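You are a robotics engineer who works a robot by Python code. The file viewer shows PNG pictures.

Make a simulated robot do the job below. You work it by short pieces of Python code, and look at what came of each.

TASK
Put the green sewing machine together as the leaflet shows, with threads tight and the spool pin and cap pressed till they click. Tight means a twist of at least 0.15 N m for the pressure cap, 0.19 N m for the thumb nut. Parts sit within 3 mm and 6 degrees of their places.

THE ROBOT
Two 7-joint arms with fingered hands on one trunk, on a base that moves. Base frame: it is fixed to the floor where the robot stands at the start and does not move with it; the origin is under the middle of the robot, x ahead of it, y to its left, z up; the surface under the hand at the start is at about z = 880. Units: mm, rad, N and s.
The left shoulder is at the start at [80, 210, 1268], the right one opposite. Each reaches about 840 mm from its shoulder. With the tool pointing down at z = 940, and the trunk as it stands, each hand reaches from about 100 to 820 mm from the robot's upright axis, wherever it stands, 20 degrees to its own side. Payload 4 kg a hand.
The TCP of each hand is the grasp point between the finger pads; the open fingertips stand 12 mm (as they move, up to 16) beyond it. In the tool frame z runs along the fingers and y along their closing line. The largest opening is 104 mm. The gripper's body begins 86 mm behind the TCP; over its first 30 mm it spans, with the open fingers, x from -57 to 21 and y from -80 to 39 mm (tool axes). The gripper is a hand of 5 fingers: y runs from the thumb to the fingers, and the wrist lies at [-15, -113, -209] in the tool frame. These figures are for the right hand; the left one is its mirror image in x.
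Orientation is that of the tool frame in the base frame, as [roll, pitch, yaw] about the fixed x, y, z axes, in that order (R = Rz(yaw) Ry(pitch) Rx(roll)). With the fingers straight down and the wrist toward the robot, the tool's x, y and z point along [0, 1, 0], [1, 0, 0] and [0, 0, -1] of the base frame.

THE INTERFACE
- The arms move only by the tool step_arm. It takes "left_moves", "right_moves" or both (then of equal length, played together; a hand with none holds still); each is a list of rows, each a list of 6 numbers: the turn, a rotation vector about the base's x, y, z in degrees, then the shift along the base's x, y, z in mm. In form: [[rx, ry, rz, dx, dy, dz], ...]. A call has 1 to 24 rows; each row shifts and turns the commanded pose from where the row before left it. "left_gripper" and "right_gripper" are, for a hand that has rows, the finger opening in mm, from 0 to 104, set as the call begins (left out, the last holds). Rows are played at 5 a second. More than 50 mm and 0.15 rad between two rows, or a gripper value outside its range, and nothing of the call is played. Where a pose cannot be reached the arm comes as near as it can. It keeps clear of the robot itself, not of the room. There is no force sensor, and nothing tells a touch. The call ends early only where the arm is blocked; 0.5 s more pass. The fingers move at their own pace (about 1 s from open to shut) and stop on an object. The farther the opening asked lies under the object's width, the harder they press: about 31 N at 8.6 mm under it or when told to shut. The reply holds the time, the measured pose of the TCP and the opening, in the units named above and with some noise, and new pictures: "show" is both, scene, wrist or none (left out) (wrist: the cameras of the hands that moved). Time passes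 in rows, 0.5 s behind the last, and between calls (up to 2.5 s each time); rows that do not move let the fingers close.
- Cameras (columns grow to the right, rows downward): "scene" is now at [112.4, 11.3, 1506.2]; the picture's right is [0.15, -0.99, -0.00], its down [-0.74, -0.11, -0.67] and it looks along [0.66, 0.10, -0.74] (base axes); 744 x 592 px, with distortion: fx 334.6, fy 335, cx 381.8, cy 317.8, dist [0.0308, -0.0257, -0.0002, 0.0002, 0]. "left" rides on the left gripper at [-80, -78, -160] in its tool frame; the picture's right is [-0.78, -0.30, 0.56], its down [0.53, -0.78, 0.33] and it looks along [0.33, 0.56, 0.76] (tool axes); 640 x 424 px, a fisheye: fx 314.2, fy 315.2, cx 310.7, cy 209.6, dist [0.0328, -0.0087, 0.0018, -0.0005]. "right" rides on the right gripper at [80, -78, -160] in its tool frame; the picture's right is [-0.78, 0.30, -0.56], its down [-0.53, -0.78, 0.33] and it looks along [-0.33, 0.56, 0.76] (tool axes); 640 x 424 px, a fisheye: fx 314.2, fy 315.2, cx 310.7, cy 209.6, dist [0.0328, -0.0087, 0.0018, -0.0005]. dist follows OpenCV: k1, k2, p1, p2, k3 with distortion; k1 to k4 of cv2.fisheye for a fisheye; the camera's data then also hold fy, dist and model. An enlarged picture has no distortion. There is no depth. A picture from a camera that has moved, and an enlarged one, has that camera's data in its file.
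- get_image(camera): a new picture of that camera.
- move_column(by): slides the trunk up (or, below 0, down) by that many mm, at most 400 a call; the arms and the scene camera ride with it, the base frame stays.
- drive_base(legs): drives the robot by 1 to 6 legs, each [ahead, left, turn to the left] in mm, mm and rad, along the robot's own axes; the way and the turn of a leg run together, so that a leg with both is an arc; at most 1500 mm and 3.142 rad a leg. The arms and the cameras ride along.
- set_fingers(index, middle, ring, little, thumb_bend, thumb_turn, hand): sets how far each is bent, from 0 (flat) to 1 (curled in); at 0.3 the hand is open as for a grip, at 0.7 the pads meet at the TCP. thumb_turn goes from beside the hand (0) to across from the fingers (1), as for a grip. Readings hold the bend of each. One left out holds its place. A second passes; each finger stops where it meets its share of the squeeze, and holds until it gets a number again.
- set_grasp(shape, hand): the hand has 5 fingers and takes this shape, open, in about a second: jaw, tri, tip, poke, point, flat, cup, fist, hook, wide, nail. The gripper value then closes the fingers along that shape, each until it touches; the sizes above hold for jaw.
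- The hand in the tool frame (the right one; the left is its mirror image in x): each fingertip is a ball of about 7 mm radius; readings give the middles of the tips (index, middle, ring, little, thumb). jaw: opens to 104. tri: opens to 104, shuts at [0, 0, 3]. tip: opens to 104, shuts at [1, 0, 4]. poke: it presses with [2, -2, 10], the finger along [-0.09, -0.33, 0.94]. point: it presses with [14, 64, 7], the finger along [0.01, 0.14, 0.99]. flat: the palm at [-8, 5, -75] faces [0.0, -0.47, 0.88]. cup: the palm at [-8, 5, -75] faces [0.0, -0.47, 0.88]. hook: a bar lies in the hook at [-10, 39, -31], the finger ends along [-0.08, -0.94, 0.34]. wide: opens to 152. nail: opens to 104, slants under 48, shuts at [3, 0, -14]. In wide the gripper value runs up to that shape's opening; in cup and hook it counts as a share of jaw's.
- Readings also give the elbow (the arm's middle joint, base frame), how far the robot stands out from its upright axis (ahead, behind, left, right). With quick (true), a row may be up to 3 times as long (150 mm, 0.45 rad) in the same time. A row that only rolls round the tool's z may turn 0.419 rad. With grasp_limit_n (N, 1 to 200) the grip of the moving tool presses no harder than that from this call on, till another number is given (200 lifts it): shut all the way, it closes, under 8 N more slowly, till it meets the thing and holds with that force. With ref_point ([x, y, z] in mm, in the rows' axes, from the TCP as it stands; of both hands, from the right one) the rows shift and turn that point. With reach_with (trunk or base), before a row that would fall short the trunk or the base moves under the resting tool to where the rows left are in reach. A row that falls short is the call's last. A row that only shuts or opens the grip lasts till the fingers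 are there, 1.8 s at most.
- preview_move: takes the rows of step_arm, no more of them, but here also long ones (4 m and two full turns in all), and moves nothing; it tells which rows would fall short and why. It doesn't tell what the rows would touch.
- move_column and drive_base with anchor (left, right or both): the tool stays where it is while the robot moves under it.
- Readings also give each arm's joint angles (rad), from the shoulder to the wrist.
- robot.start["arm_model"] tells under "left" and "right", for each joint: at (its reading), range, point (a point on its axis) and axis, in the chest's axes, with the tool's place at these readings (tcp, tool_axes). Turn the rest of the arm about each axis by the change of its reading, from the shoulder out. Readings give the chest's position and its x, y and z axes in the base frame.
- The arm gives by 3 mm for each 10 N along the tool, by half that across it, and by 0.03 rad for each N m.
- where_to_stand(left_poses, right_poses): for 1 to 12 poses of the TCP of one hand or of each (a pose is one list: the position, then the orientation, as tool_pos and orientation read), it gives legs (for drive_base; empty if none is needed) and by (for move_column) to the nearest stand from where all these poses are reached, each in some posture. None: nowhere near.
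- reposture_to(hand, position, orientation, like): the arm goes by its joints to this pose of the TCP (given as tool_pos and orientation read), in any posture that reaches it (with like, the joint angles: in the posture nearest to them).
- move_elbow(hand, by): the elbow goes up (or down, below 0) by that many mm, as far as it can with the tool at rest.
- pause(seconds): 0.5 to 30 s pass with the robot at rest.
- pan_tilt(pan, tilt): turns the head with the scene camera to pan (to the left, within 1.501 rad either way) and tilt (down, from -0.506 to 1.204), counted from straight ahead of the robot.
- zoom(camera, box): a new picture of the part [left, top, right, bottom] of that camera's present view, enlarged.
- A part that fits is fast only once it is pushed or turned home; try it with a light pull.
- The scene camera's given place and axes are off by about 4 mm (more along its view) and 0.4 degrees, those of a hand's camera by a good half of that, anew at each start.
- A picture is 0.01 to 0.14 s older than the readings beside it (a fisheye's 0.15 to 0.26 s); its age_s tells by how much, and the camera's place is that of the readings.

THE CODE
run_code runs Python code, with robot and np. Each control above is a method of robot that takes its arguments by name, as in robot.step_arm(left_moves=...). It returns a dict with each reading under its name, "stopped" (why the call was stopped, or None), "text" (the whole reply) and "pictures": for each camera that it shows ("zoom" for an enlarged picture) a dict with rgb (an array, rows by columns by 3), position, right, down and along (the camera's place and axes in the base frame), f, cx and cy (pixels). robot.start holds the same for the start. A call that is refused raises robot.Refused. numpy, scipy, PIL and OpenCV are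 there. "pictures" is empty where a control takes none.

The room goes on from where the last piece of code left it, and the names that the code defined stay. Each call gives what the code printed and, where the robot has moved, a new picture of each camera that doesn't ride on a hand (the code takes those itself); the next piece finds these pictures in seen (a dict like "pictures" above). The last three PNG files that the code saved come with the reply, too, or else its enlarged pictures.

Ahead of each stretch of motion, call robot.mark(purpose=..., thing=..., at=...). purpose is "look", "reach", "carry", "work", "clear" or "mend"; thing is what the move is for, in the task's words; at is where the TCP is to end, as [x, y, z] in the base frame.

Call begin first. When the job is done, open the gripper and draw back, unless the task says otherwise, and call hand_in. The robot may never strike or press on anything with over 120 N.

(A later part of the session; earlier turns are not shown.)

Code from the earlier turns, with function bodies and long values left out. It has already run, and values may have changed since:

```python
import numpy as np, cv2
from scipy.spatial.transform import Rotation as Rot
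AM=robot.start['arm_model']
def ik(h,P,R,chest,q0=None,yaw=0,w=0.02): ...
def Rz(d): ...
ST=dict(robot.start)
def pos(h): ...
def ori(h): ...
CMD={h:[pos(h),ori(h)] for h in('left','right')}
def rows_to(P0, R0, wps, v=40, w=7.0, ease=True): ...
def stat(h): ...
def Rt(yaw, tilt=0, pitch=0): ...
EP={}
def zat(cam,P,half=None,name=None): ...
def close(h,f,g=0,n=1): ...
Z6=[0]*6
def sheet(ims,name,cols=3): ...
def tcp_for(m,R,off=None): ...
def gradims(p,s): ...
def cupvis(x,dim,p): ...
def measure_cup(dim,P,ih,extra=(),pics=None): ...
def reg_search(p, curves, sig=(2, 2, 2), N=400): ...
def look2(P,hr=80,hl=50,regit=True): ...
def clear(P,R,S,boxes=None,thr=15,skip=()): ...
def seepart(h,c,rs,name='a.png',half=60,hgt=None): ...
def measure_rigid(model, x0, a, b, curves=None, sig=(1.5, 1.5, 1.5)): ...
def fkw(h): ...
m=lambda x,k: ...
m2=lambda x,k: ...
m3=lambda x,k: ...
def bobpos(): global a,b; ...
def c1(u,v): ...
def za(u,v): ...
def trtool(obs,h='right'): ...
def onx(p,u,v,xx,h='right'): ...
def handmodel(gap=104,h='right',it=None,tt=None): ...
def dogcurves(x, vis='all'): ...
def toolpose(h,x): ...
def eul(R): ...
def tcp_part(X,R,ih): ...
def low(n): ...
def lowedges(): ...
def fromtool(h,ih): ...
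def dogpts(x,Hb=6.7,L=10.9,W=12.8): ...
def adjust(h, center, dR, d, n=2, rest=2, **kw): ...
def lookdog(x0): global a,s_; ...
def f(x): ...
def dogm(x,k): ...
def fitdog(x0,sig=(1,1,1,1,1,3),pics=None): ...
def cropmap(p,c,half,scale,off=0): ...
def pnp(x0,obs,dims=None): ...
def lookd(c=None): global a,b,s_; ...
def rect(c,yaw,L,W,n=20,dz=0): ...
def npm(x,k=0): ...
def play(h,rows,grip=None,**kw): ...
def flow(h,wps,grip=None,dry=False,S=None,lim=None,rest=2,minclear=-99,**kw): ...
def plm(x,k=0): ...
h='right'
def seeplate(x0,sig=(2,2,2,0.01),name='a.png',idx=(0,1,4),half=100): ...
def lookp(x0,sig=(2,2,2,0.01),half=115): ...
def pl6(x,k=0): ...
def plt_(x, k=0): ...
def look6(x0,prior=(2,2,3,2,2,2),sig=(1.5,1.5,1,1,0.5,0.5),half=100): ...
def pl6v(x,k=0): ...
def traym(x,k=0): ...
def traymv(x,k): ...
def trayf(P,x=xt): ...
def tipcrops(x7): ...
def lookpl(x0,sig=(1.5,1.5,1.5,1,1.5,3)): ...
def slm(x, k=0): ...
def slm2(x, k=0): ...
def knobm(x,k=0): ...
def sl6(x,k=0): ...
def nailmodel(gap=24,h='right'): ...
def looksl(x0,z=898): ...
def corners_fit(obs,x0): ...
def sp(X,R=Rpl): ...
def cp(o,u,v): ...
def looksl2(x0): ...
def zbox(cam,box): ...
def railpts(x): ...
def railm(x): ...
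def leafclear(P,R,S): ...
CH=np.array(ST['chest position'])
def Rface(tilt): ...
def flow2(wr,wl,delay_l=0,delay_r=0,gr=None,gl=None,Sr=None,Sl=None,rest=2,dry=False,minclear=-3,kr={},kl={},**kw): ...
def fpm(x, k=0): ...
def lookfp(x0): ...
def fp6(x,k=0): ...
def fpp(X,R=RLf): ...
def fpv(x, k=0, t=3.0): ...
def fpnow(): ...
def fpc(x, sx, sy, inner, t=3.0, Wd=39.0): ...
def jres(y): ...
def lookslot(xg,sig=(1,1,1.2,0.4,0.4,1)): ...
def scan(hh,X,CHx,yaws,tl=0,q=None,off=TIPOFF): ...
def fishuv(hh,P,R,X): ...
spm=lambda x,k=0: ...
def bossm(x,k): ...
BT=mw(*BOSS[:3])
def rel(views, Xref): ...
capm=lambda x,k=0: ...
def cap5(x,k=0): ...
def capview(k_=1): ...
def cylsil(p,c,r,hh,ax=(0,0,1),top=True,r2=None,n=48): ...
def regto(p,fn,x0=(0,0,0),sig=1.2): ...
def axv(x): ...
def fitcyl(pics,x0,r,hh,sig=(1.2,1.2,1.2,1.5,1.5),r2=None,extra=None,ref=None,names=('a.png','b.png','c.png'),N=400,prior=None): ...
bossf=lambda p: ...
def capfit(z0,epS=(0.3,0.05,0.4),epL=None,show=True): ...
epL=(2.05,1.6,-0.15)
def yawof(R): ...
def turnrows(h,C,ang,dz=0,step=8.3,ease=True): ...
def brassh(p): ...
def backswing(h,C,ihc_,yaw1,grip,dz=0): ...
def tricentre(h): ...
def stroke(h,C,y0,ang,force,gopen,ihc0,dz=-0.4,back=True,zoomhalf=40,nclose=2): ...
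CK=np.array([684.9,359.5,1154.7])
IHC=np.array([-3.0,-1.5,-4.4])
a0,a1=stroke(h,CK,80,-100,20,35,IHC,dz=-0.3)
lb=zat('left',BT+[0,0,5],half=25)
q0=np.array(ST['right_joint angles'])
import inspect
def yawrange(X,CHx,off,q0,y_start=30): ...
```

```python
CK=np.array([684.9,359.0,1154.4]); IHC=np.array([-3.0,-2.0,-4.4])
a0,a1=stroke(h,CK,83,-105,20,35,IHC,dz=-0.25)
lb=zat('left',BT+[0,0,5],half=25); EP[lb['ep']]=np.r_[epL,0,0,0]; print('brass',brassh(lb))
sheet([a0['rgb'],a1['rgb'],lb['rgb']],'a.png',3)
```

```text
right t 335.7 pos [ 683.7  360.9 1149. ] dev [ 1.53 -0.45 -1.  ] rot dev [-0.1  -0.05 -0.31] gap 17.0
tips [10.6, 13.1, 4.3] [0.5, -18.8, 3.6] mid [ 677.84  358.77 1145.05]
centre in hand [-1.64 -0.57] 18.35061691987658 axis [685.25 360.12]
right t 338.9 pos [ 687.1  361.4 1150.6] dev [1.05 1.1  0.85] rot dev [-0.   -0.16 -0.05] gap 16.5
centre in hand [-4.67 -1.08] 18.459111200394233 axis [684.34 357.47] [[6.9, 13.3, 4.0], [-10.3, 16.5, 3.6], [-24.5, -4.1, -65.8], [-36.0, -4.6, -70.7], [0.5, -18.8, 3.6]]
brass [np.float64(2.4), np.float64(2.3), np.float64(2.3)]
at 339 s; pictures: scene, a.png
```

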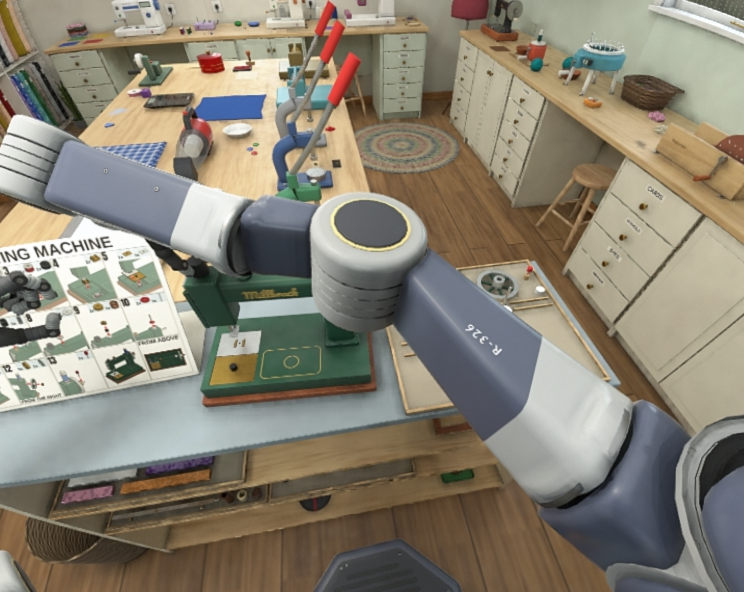

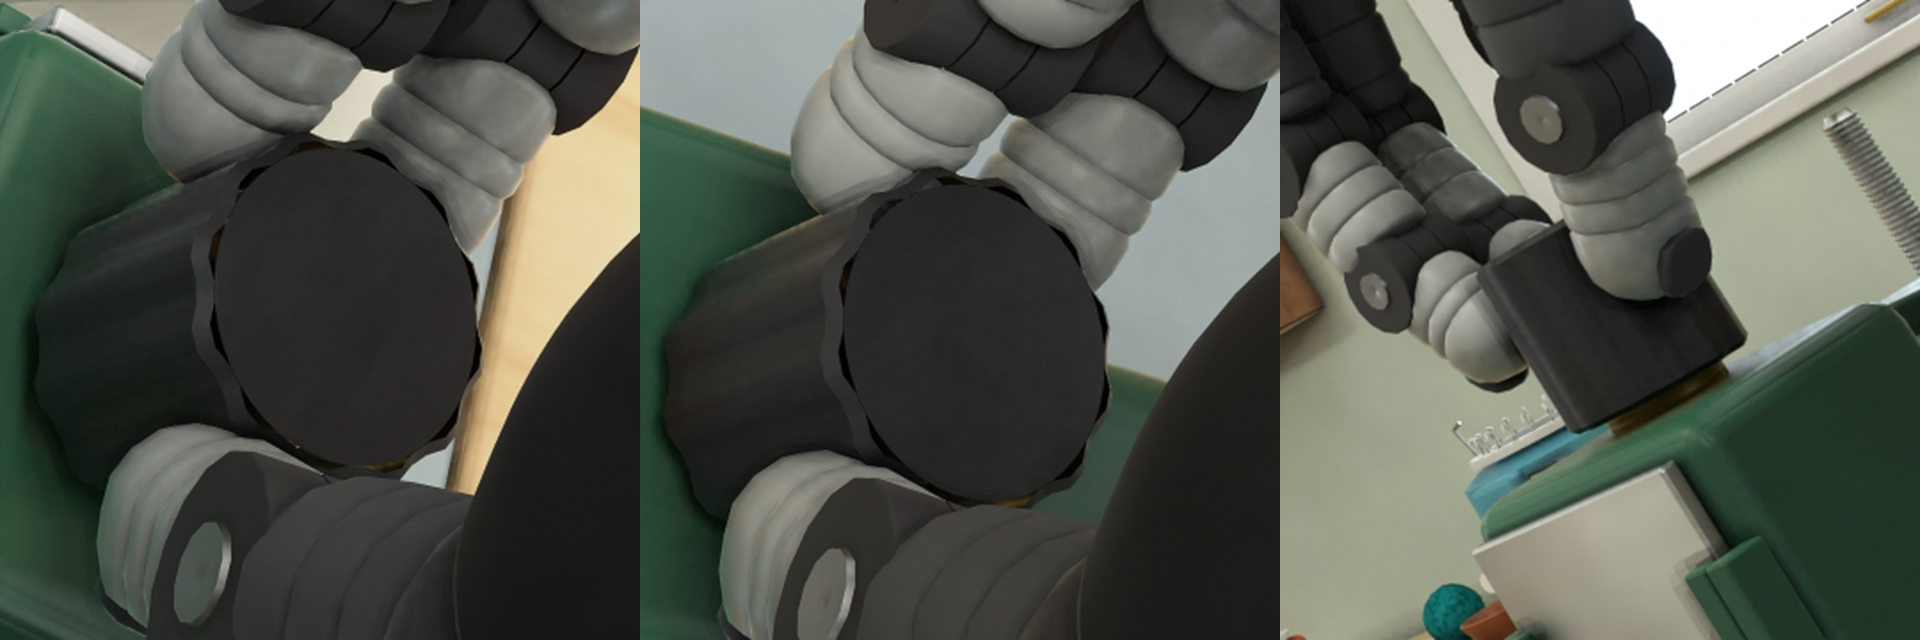

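```python
CK[2]-=0.27
a0,a1=stroke(h,CK,83,-105,20,35,IHC,dz=-0.25)
lb=zat('left',BT+[0,0,5],half=25); EP[lb['ep']]=np.r_[epL,0,0,0]; print('brass',brassh(lb))
sheet([a0['rgb'],a1['rgb'],lb['rgb']],'a.png',3)
```

```text
right t 344.4 pos [ 682.8  362.  1149.2] dev [ 0.63  0.65 -0.53] rot dev [-0.16  0.37 -0.08] gap 18.8
tips [8.9, 12.4, 3.9] [1.0, -20.2, 2.5] mid [ 677.39  358.73 1146.04]
centre in hand [-2.1  -2.19] 18.274179284785063 axis [684.62 359.57]
right t 347.9 pos [ 687.4  362.9 1150.7] dev [-0.32  2.77  1.22] rot dev [-0.16 -0.09 -0.1 ] gap 15.4
centre in hand [-3.08 -1.99] 18.10638152337899 axis [684.39 360.79] [[10.3, 10.2, 4.3], [-9.6, 14.9, 3.5], [-25.0, -3.7, -64.4], [-36.7, -5.5, -71.0], [0.7, -19.7, 1.8]]
brass [np.float64(2.1), np.float64(2.0), np.float64(2.05)]
at 348 s; pictures: scene, a.png
```

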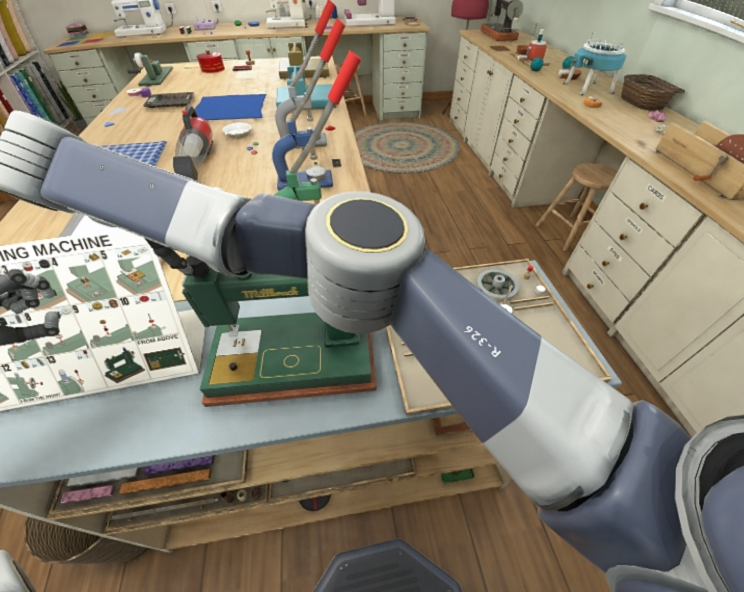

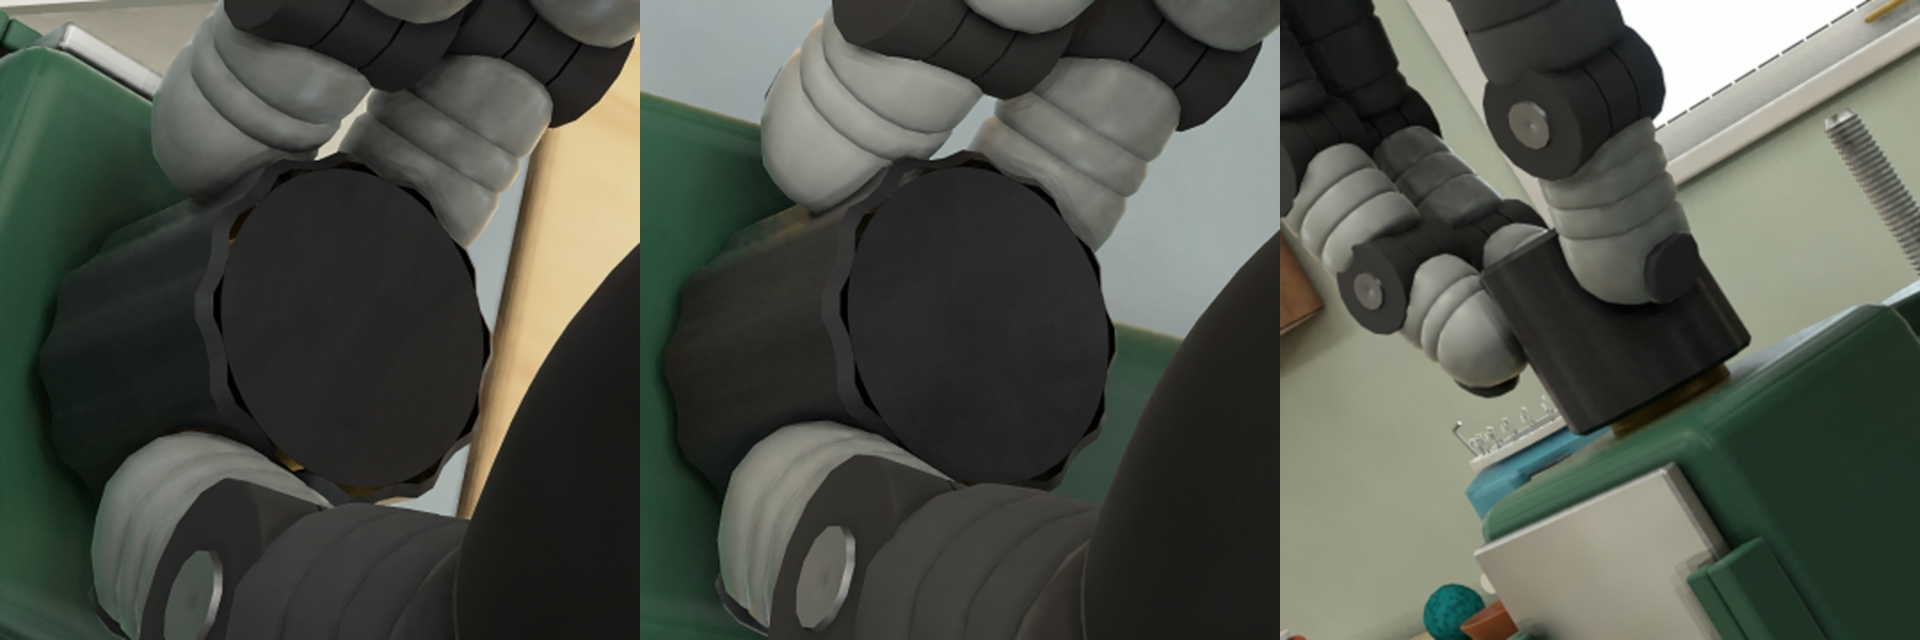

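```python
last=2.05; ims=[]
for i in range(3):
    CK[2]-=0.27
    a0,a1=stroke(h,CK+[0,0.3,0],83,-105,20,35,IHC,dz=-0.25)
    lb=zat('left',BT+[0,0,5],half=25); EP[lb['ep']]=np.r_[epL,0,0,0]; b_=float(np.mean(brassh(lb))); print('brass',b_)
    ims+=[cv2.resize(p_['rgb'],(480,480)) for p_ in (a0,a1,lb)]
    ez=np.degrees(Rot.from_matrix(ori(h)@CMD[h][1].T).as_rotvec())[2]
    T=ST['right_fingertips']
    if last-b_<0.14 or ez>0.45 or abs(T[4][0])>3: break
    last=b_
sheet(ims,'a.png',3)
```

```text
right t 353.3 pos [ 681.9  362.6 1150.4] dev [-0.27  0.95  0.94] rot dev [-0.25  0.15 -0.14] gap 20.3
tips [9.4, 12.2, 3.9] [0.4, -22.5, 2.5] mid [ 676.39  358.09 1147.23]
centre in hand [-3.53 -2.96] 19.928334605752916 axis [685.04 359.22]
right t 356.6 pos [ 689.1  362.7 1149.7] dev [0.13 1.24 0.49] rot dev [0.03 0.08 0.07] gap 16.3
centre in hand [-5.34 -2.3 ] 18.609390545589076 axis [684.97 358.61] [[8.8, 9.8, 3.8], [-8.7, 16.0, 3.7], [-25.3, -4.0, -66.0], [-37.2, -6.0, -71.1], [-1.0, -20.4, 1.8]]
brass 1.9000000000000001
right t 362.6 pos [ 683.6  363.2 1150. ] dev [1.43 1.55 0.81] rot dev [ 0.03 -0.    0.15] gap 19.8
tips [8.2, 11.6, 4.7] [0.6, -22.4, 2.9] mid [ 678.59  358.37 1146.2 ]
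centre in hand [-3.95 -3.53] 19.40626171043352 axis [687.1  359.22]
right t 365.8 pos [ 689.1  362.2 1150.8] dev [-0.56  0.56  1.86] rot dev [-0.12  0.15 -0.16] gap 15.8
centre in hand [-3.44 -3.65] 18.30982065682534 axis [684.42 360.39] [[9.4, 9.4, 3.1], [-10.1, 13.4, 4.4], [-25.8, -3.4, -65.6], [-37.0, -6.0, -71.4], [-1.9, -21.9, 3.3]]
brass 1.5666666666666667
right t 371.4 pos [ 680.2  362.6 1150.3] dev [-1.97  0.95  1.38] rot dev [-0.03  0.    0.09] gap 19.4
tips [8.5, 11.6, 3.7] [-0.2, -21.1, 3.5] mid [ 675.51  358.38 1146.7 ]
centre in hand [-4.25 -2.52] 19.020166492102074 axis [684.11 359.59]
right t 374.9 pos [ 689.6  364.4 1150.2] dev [0.78 2.1  1.53] rot dev [-0.11 -0.12 -0.1 ] gap 15.8
centre in hand [-4.75 -3.15] 17.67070312251238 axis [684.89 361.19] [[9.2, 7.7, 2.7], [-9.0, 14.0, 3.1], [-24.9, -3.6, -65.7], [-37.5, -4.5, -70.7], [-0.1, -20.2, 3.4]]
brass 1.3
at 375 s; pictures: scene, a.png
```

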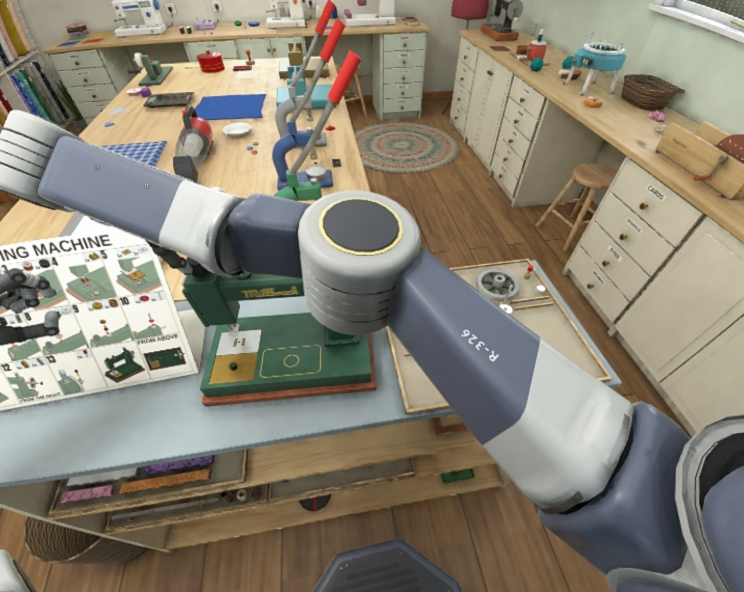

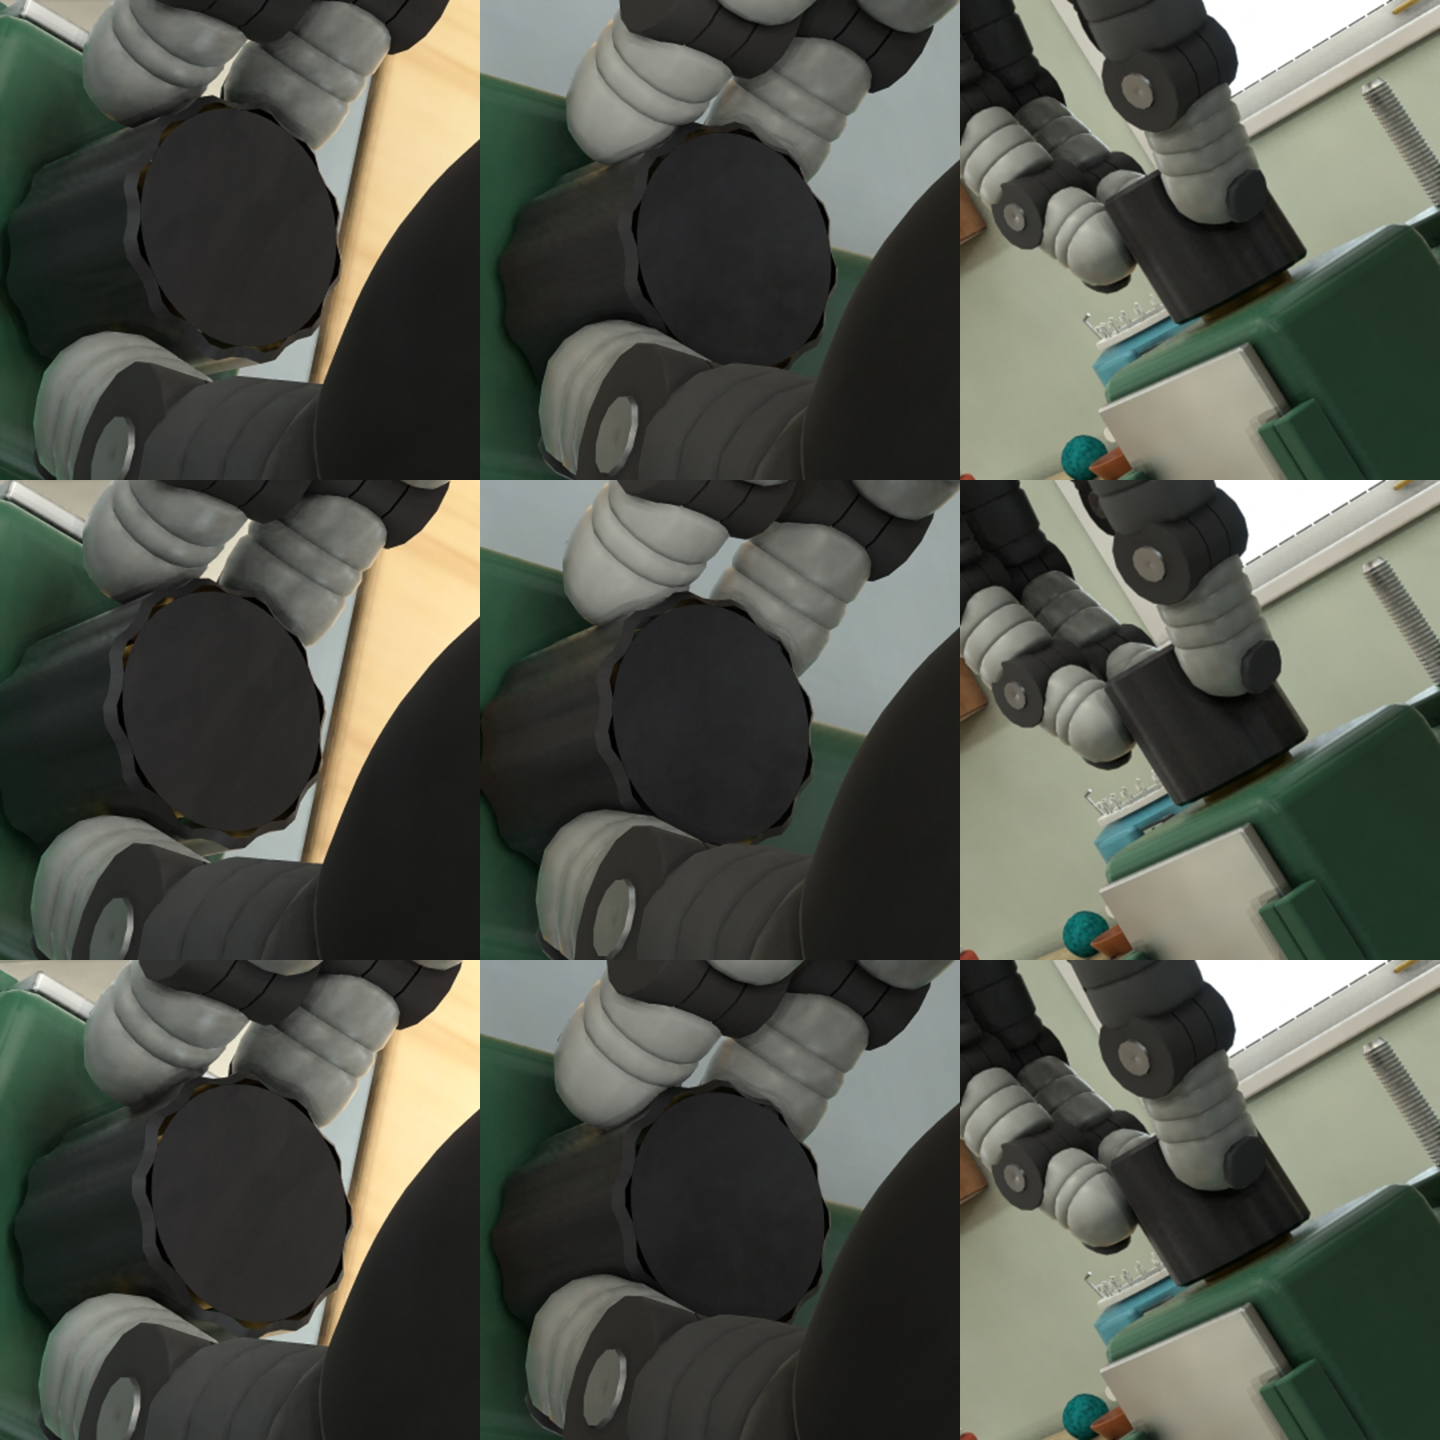

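```python
print(ST['right_joint angles'])
last=1.3; ims=[]
for i in range(3):
    CK[2]-=0.27
    a0,a1=stroke(h,CK+[0,0.6,0],82,-102,20,35,IHC+[-0.5,-0.5,0],dz=-0.25)
    lb=zat('left',BT+[0,0,5],half=25); EP[lb['ep']]=np.r_[epL,0,0,0]; b_=float(np.mean(brassh(lb))); print('brass',b_,ST['right_joint angles'])
    ims+=[cv2.resize(p_['rgb'],(480,480)) for p_ in (a0,a1,lb)]
    ez=np.degrees(Rot.from_matrix(ori(h)@CMD[h][1].T).as_rotvec())[2]
    T=ST['right_fingertips']
    if last-b_<0.12 or ez>0.4 or abs(T[4][0])>3: break
    last=b_
sheet(ims,'a.png',3)
```

```text
[-0.688, 1.733, -1.569, 0.318, 0.984, -1.585, 1.337]
right t 380.8 pos [ 681.8  364.9 1149.3] dev [0.02 2.34 0.65] rot dev [-0.13  0.13 -0.17] gap 17.6
tips [8.8, 10.0, 2.9] [0.0, -24.0, 4.4] mid [ 676.44  358.59 1145.68]
centre in hand [-4.71 -4.64] 19.924142878362243 axis [685.81 359.64]
right t 383.9 pos [ 690.2  363.5 1150.3] dev [-0.67  1.06  1.9 ] rot dev [-0.2   0.29 -0.33] gap 14.2
centre in hand [-6.38 -4.53] 18.715883430461012 axis [683.73 359.09] [[7.7, 7.8, 3.0], [-9.0, 14.0, 3.9], [-24.5, -4.0, -66.0], [-36.5, -6.5, -71.5], [-0.5, -22.3, 3.0]]
brass 1.0 [-0.674, 1.733, -1.576, 0.332, 1.002, -1.569, 1.312]
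right t 389.7 pos [ 680.3  365.5 1150.5] dev [-1.48  2.94  2.12] rot dev [-0.1   0.36  0.  ] gap 17.6
tips [8.9, 10.3, 3.8] [0.7, -23.0, 2.8] mid [ 674.64  359.87 1147.25]
centre in hand [-2.77 -4.49] 18.837501633967467 axis [682.42 360.67]
right t 393.2 pos [ 690.1  363.1 1150.4] dev [0.04 2.43 2.27] rot dev [-0.3   0.01 -0.1 ] gap 14.6
centre in hand [-3.84 -4.35] 17.8831186500489 axis [684.69 360.99] [[8.9, 8.2, 3.6], [-10.1, 12.4, 3.0], [-25.5, -4.5, -66.3], [-36.7, -5.7, -70.8], [0.5, -21.7, 3.0]]
brass 0.5666666666666667 [-0.656, 1.737, -1.58, 0.367, 1.004, -1.576, 1.326]
right t 399.1 pos [ 680.4  364.2 1149.4] dev [-1.38  1.64  1.29] rot dev [-0.16 -0.04  0.06] gap 20.7
tips [7.5, 10.1, 3.6] [0.2, -21.8, 1.7] mid [ 675.78  358.93 1146.76]
centre in hand [-5.34 -3.75] 18.881940290937404 axis [685.17 359.75]
right t 402.6 pos [ 689.9  364.7 1150.2] dev [-0.35  1.37  2.34] rot dev [ 0.19  0.03 -0.21] gap 14.2
centre in hand [-4.98 -4.06] 17.437050948902726 axis [684.37 361.43] [[7.9, 7.7, 3.2], [-8.1, 13.1, 4.3], [-24.8, -4.8, -64.7], [-37.7, -6.3, -69.1], [-1.3, -21.1, 3.2]]
brass 2.3833333333333333 [-0.672, 1.738, -1.606, 0.342, 1.03, -1.564, 1.323]
at 403 s; pictures: scene, a.png
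```

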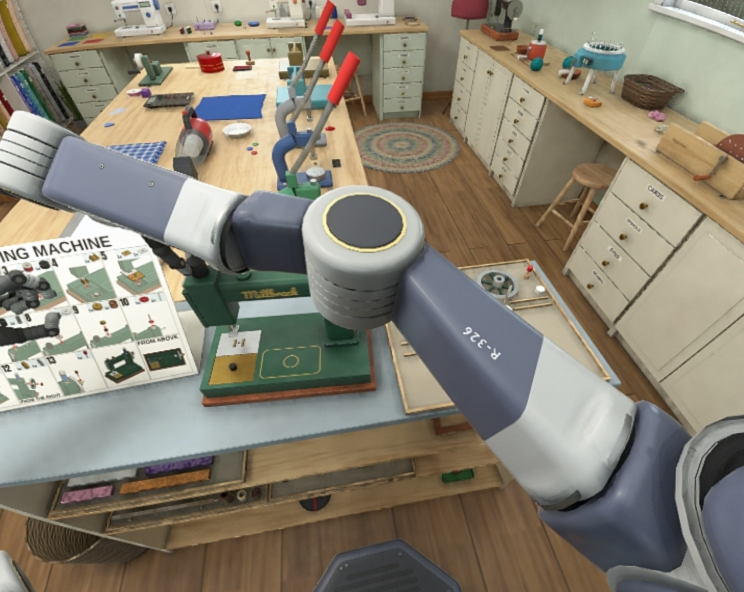

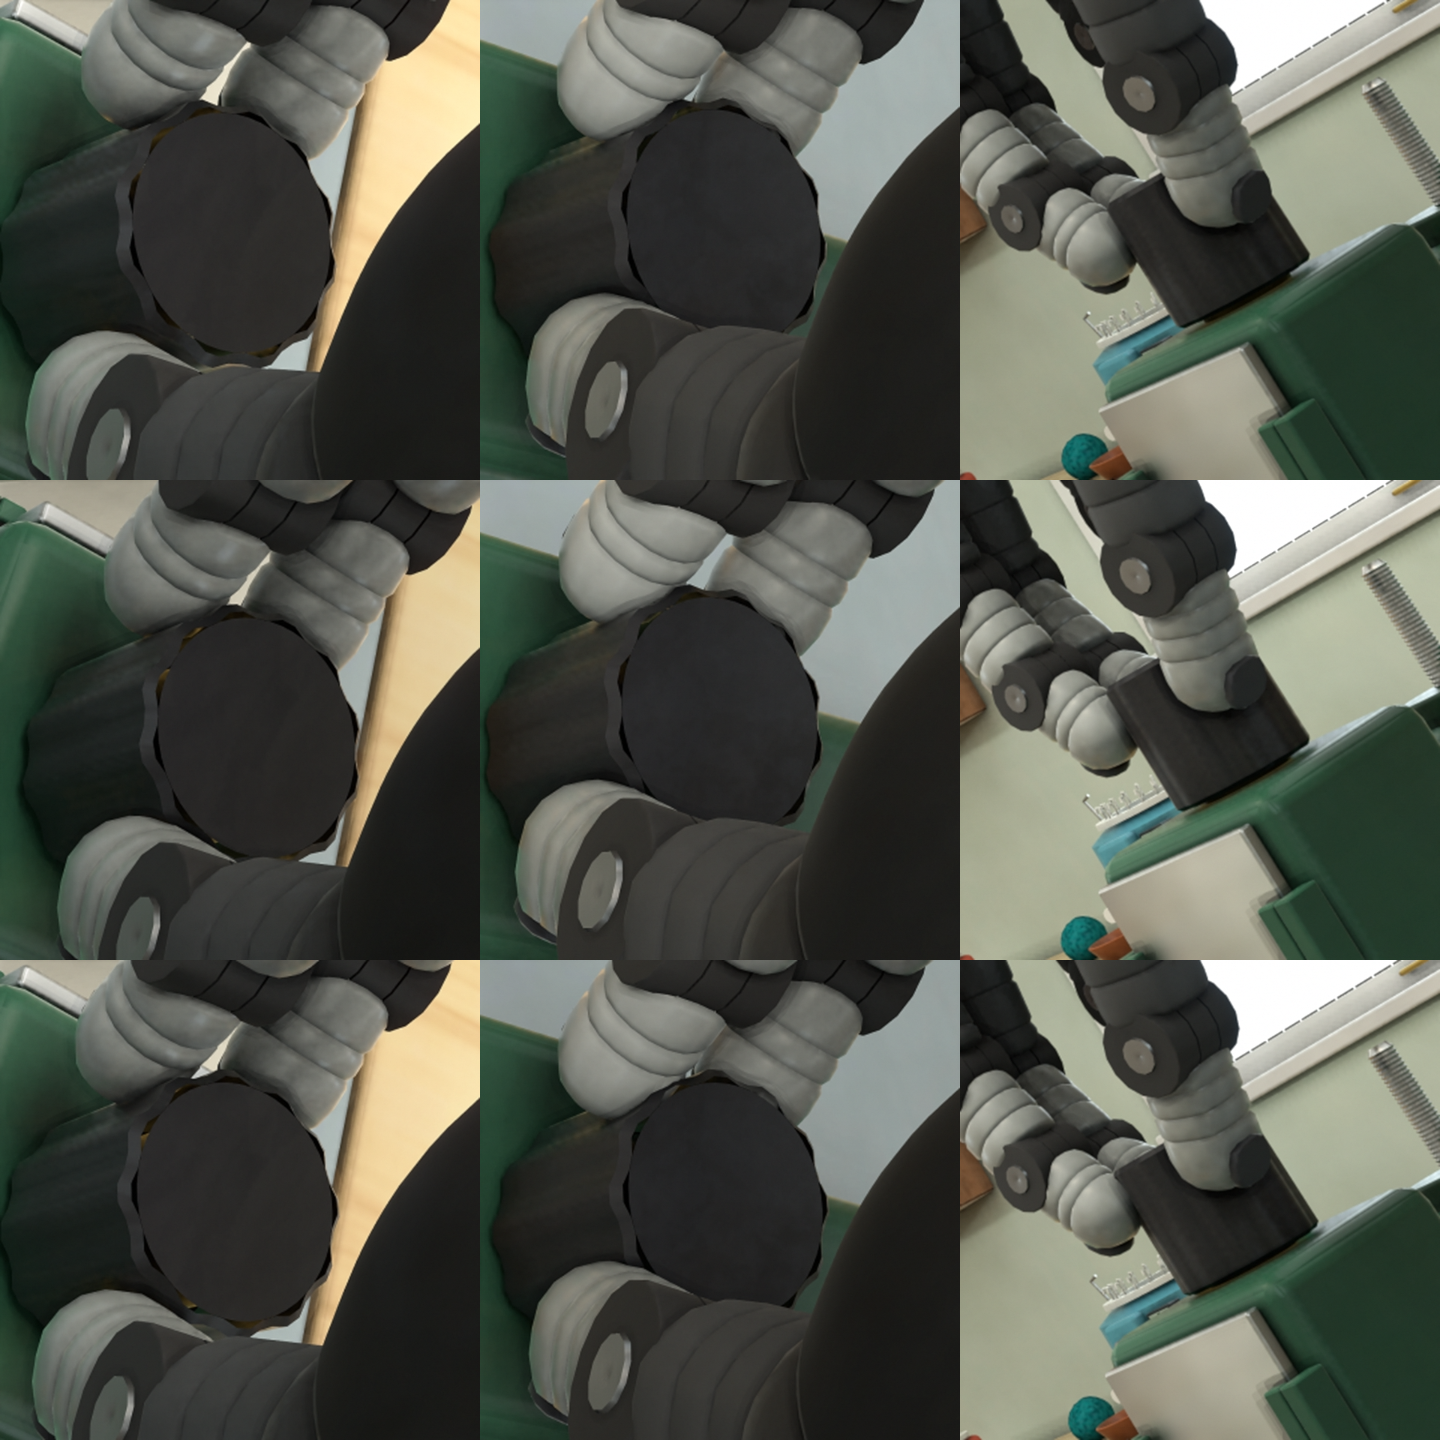

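```python
IHC=np.array([-3.0,-1.5,-4.4])
a0,a1=stroke(h,CK+[0,0.6,0],82,-102,20,35,IHC,dz=-0.2,nclose=3)
lb=zat('left',BT+[0,0,0],half=25); EP[lb['ep']]=np.r_[epL,0,0,0]
sheet([a0['rgb'],a1['rgb'],lb['rgb']],'a.png',3)
```

```text
right t 408.6 pos [ 681.6  361.4 1151.1] dev [-0.54 -0.1   2.99] rot dev [ 0.04  0.05 -0.11] gap 20.8
tips [8.7, 11.6, 4.0] [-0.3, -19.4, 2.5] mid [ 676.89  358.13 1147.85]
centre in hand [-4.66 -1.33] 18.589137802117914 axis [686.02 359.43]
right t 412.1 pos [ 689.2  363.8 1150.1] dev [1.46 0.28 2.19] rot dev [-0.11  0.2   0.13] gap 17.5
centre in hand [-4.73 -1.17] 17.52757696393837 axis [686.5  359.75] [[8.7, 10.1, 3.3], [-9.5, 15.7, 2.9], [-24.6, -4.3, -64.4], [-37.6, -6.0, -71.0], [-0.6, -18.2, 2.4]]
at 412 s; pictures: scene, a.png
```

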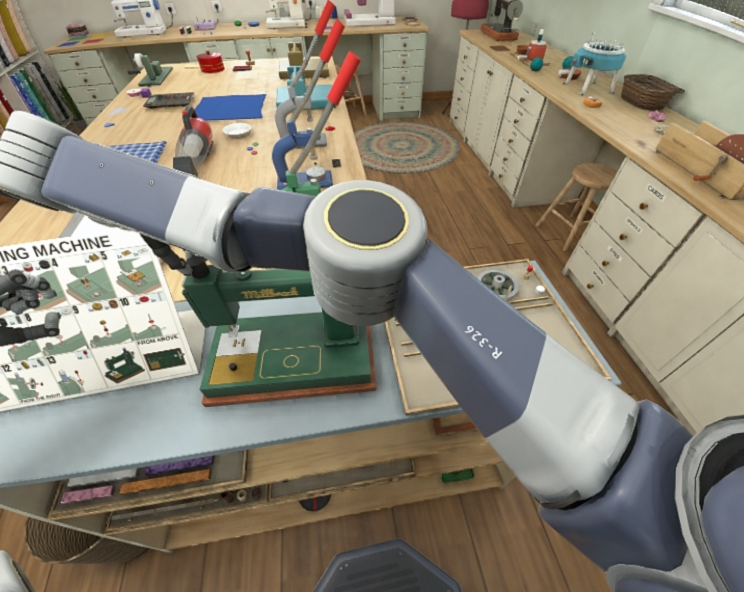

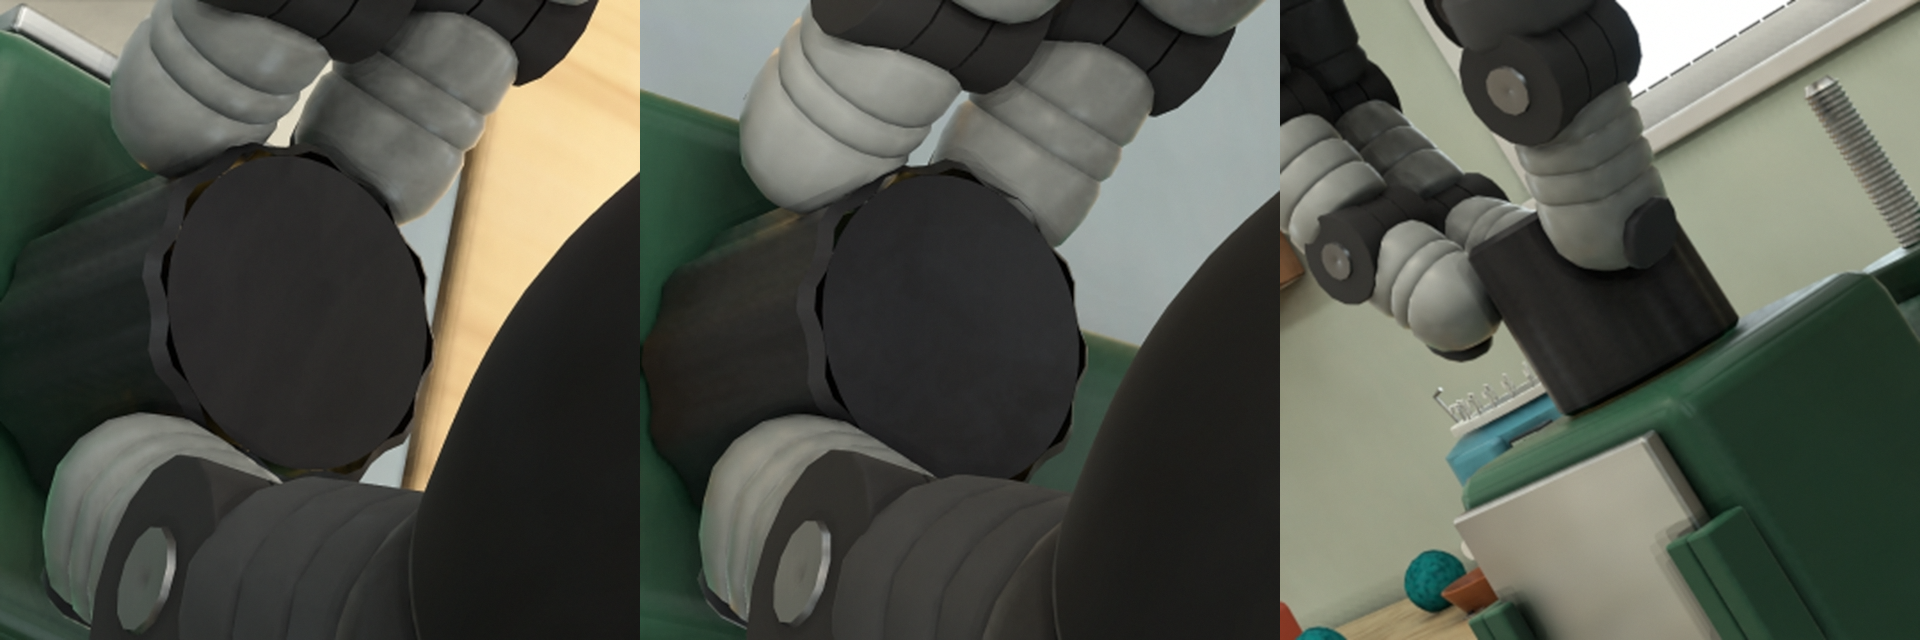

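```python
CMD[h][0]=CMD[h][0]+np.array([0,0.8,2.3])
CK=np.array([684.9,360.0,1147.3+4.4]); IHC=np.array([-3.0,-1.5,-4.4])
a0,a1=stroke(h,CK,82,-102,20,36,IHC,dz=0,nclose=3)
lb=zat('left',BT+[0,0,0],half=25); EP[lb['ep']]=np.r_[epL,0,0,0]
sheet([a0['rgb'],a1['rgb'],lb['rgb']],'a.png',3)
```

```text
right t 418.0 pos [ 683.3  360.8 1148.5] dev [ 1.16 -1.1   1.2 ] rot dev [-0.07  0.13 -0.34] gap 19.4
tips [8.5, 12.5, 4.0] [0.5, -21.0, 2.6] mid [ 678.22  357.24 1145.22]
centre in hand [-3.13 -2.43] 18.925314030256516 axis [686.05 357.94]
right t 421.5 pos [ 694.   366.2 1148.8] dev [5.75 4.08 1.5 ] rot dev [ 0.6  -1.04  0.07] gap 5.6
centre in hand [-7.67 -5.32] 17.223116407226062 axis [686.38 360.8 ] [[7.0, 3.7, 3.0], [-7.7, 11.9, 4.6], [-25.7, -5.0, -64.8], [-36.4, -5.0, -71.3], [9.1, -1.4, -2.5]]
at 422 s; pictures: scene, a.png
```

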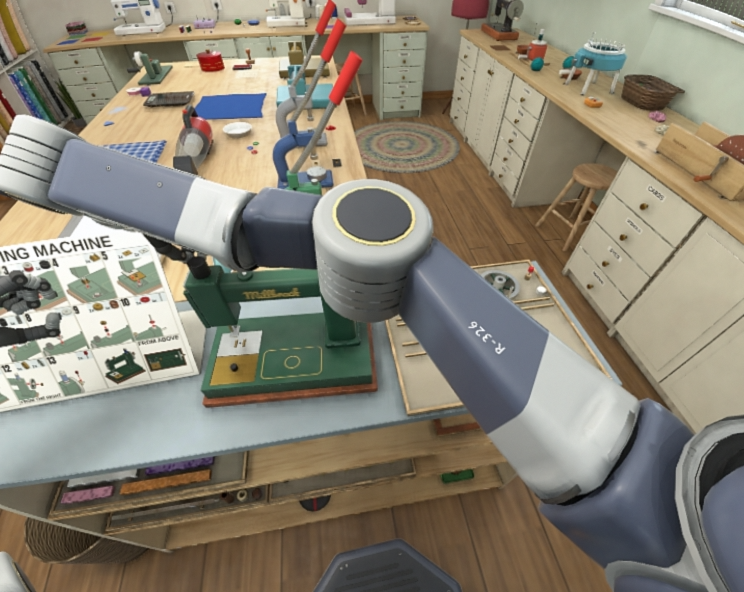

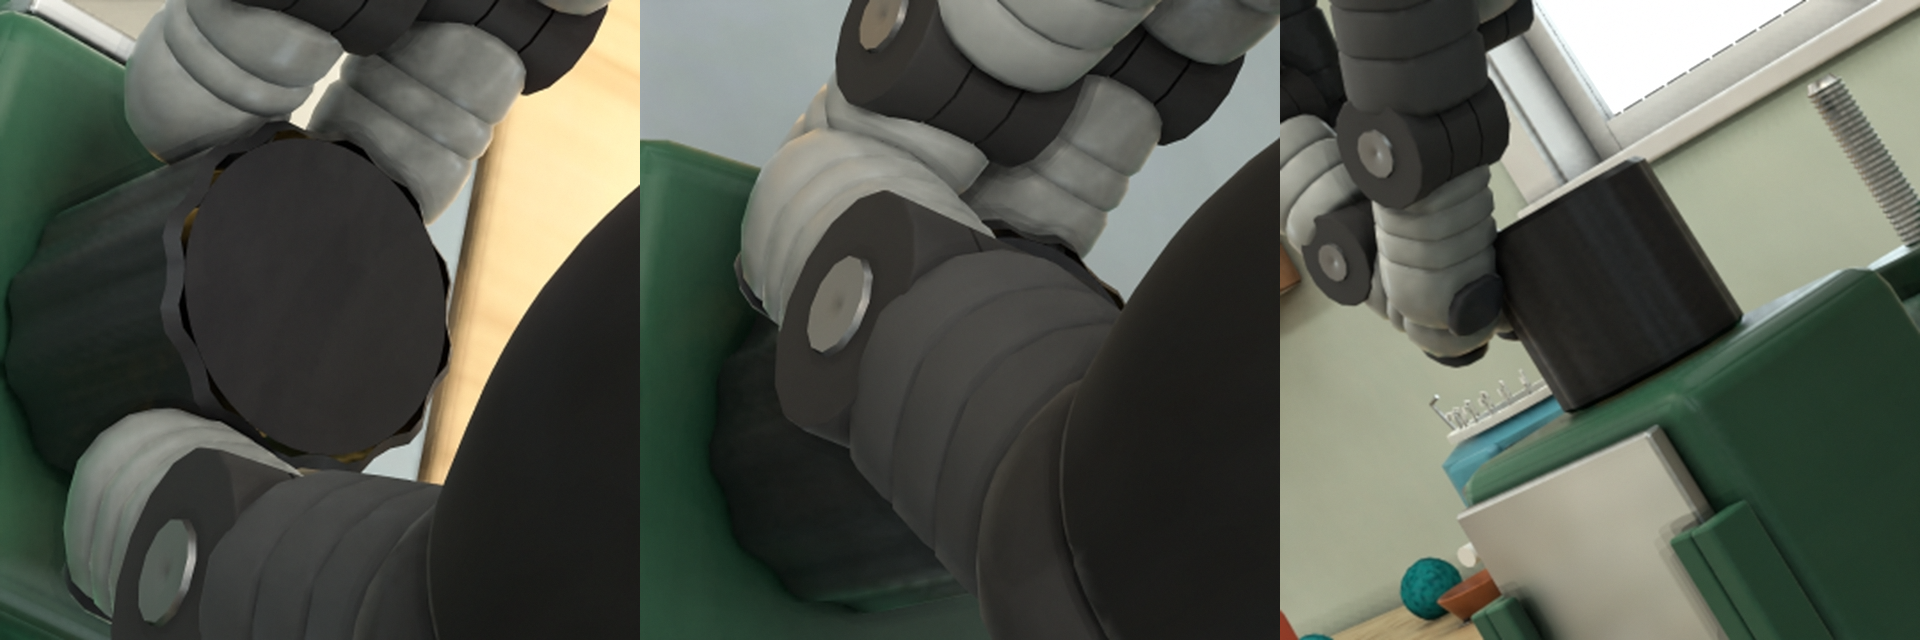

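```python
play(h,[Z6]*2,grip=44); stat(h); print(ST['right_fingertips'])
backswing(h,CK+[0,0,-1.5],np.array([-1.0,-1.5,-4.4]),40,44); 
play(h,[Z6]); stat(h)
a0=zat('right',np.r_[CK[:2],1152],half=45); sb=zat('scene',BT+[0,0,10],half=24)
sheet([a0['rgb'],cv2.resize(sb['rgb'],(640,640))],'a.png',2)
print(ST['right_fingertips'])
```

```text
right t 423.0 pos [ 686.7  362.5 1147.1] dev [-1.55  0.38 -0.2 ] rot dev [ 0.02 -0.29  0.07] gap 44.6
[[8.6, 28.8, 4.3], [-8.6, 28.9, 3.7], [-25.0, -6.9, -54.2], [-35.9, -8.0, -62.0], [0.1, -29.8, 3.2]]
right t 425.8 pos [ 685.1  361.3 1146.1] dev [-0.31 -0.43  0.3 ] rot dev [ 0.21 -0.16 -0.11] gap 44.6
[[8.6, 28.8, 4.3], [-8.6, 28.9, 3.7], [-25.0, -6.9, -54.2], [-35.9, -8.0, -62.0], [0.1, -29.8, 3.2]]
at 426 s; pictures: scene, a.png
```

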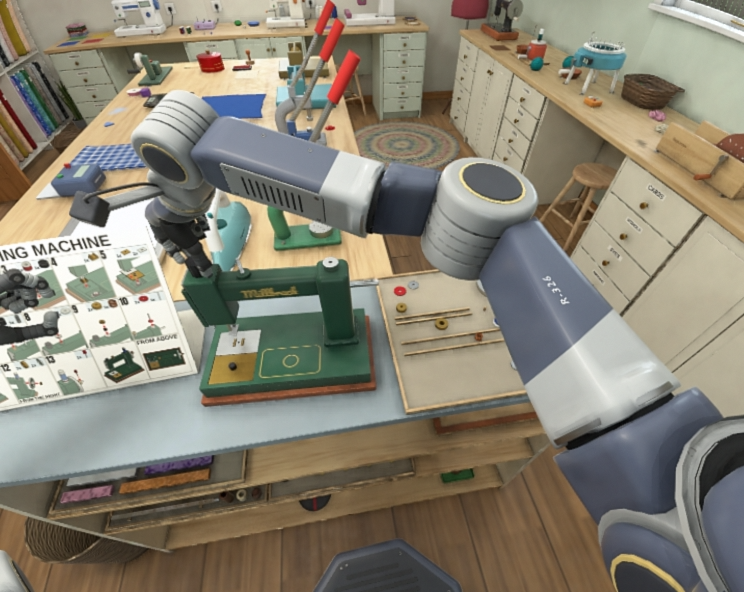

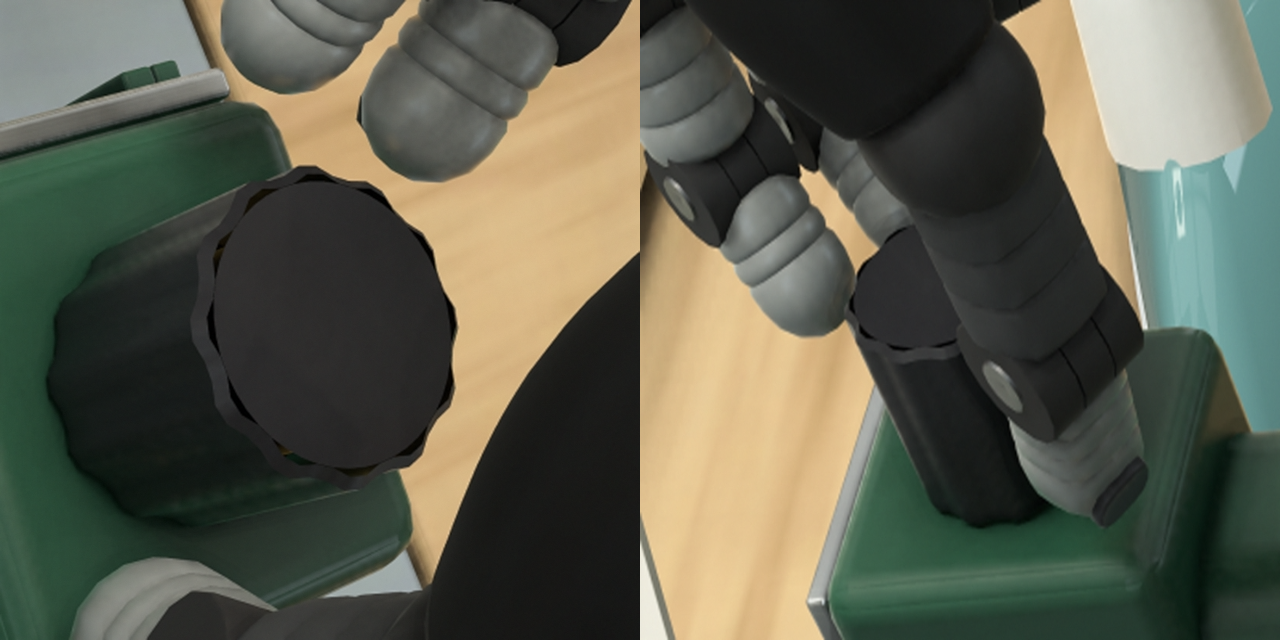

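```python
def rdev(h,n=6):
    o=[]
    for i in range(n):
        r=robot.get_image(camera='scene'); 
        k=h+'_orientation' if h+'_orientation' in r else None
        if k is None: break
        o.append(np.degrees(Rot.from_matrix(Rot.from_euler('xyz',r[k]).as_matrix()@CMD[h][1].T).as_rotvec()))
    return np.array(o)
print([k for k in ST.keys()])
print(rdev(h))
close(h,30,n=3); c,r_=tricentre(h); print(c,r_)
Cc=CMD[h][0]+CMD[h][1]@np.r_[c,0]
ims=[zat('scene',BT+[0,0,0],half=14)['rgb']]; print(rdev(h).mean(0) if len(rdev(h,1)) else '')
for i in range(2):
    play(h,turnrows(h,Cc,-8,step=4,ease=False)+[Z6]); stat(h); print(ST['right_fingertips'],tricentre(h))
    ims.append(zat('scene',BT+[0,0,0],half=14)['rgb']); print(rdev(h).mean(0) if len(rdev(h,1)) else '')
sheet(ims,'a.png',3)
```

```text
['stopped', 'text', 'clock', 'left_tool_pos', 'left_orientation', 'left_finger_gap', 'left_shape', 'left_bend', 'left_fingertips', 'left_joint angles', 'left_elbow', 'right_tool_pos', 'right_orientation', 'right_finger_gap', 'right_shape', 'right_bend', 'right_fingertips', 'right_joint angles', 'right_elbow', 'trunk travel left (down, up)', 'robot x, y, heading', 'stands out', 'chest position', 'chest axes', 'head pan, tilt', 'pictures', 'arm_model', "left joints allow a turn about the tool's z of", "right joints allow a turn about the tool's z of", 'right hand out of reach, approached as far as the arm can']
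[]
right t 427.7 pos [ 685.   361.2 1145.7] dev [-0.41 -0.53 -0.1 ] rot dev [ 0.21 -0.16 -0.11] gap 19.0
tips [8.7, 14.3, 4.5] [-0.5, -19.0, 3.0] mid [ 680.58  362.85 1141.94]
[-1.48 -0.81] 18.21801791581045

right t 429.0 pos [ 684.5  362.1 1145.4] dev [-1.14  0.34 -0.4 ] rot dev [ 0.02 -0.36  0.16] gap 16.6
[[8.1, 13.9, 4.1], [-10.6, 15.0, 3.8], [-25.8, -4.2, -65.7], [-37.2, -5.0, -70.0], [-2.5, -18.0, 2.5]] (array([-2.12, -0.41]), np.float64(17.590311380520777))

right t 429.8 pos [ 683.7  362.9 1146.7] dev [-2.17  1.14  0.9 ] rot dev [-0.07 -0.13  0.53] gap 16.1
[[9.0, 13.2, 3.3], [-10.0, 16.3, 3.6], [-25.8, -4.2, -65.7], [-37.2, -5.0, -70.0], [-4.1, -18.3, 1.7]] (array([-2.96, -0.3 ]), np.float64(18.034470492446857))
at 430 s; pictures: scene
```

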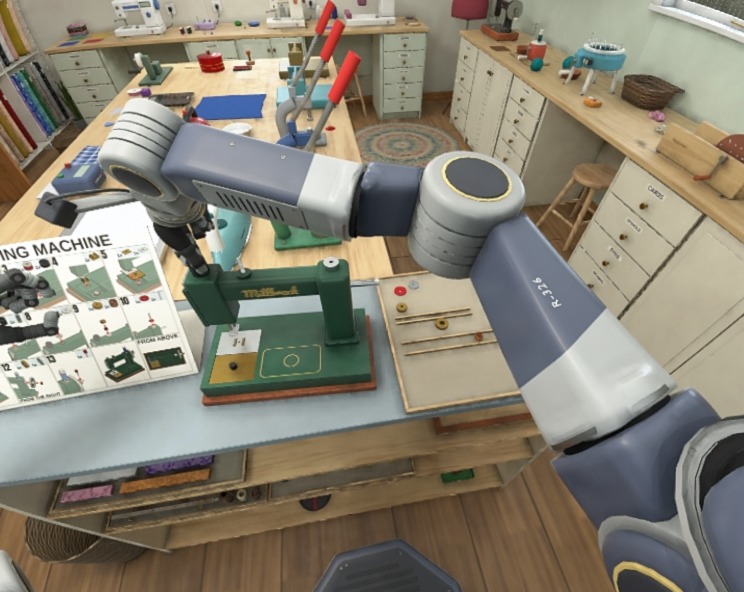

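```python
sheet([cv2.resize(i_,(600,477)) for i_ in ims],'b.png',3)
```

```text
at 430 s; pictures: b.png
```

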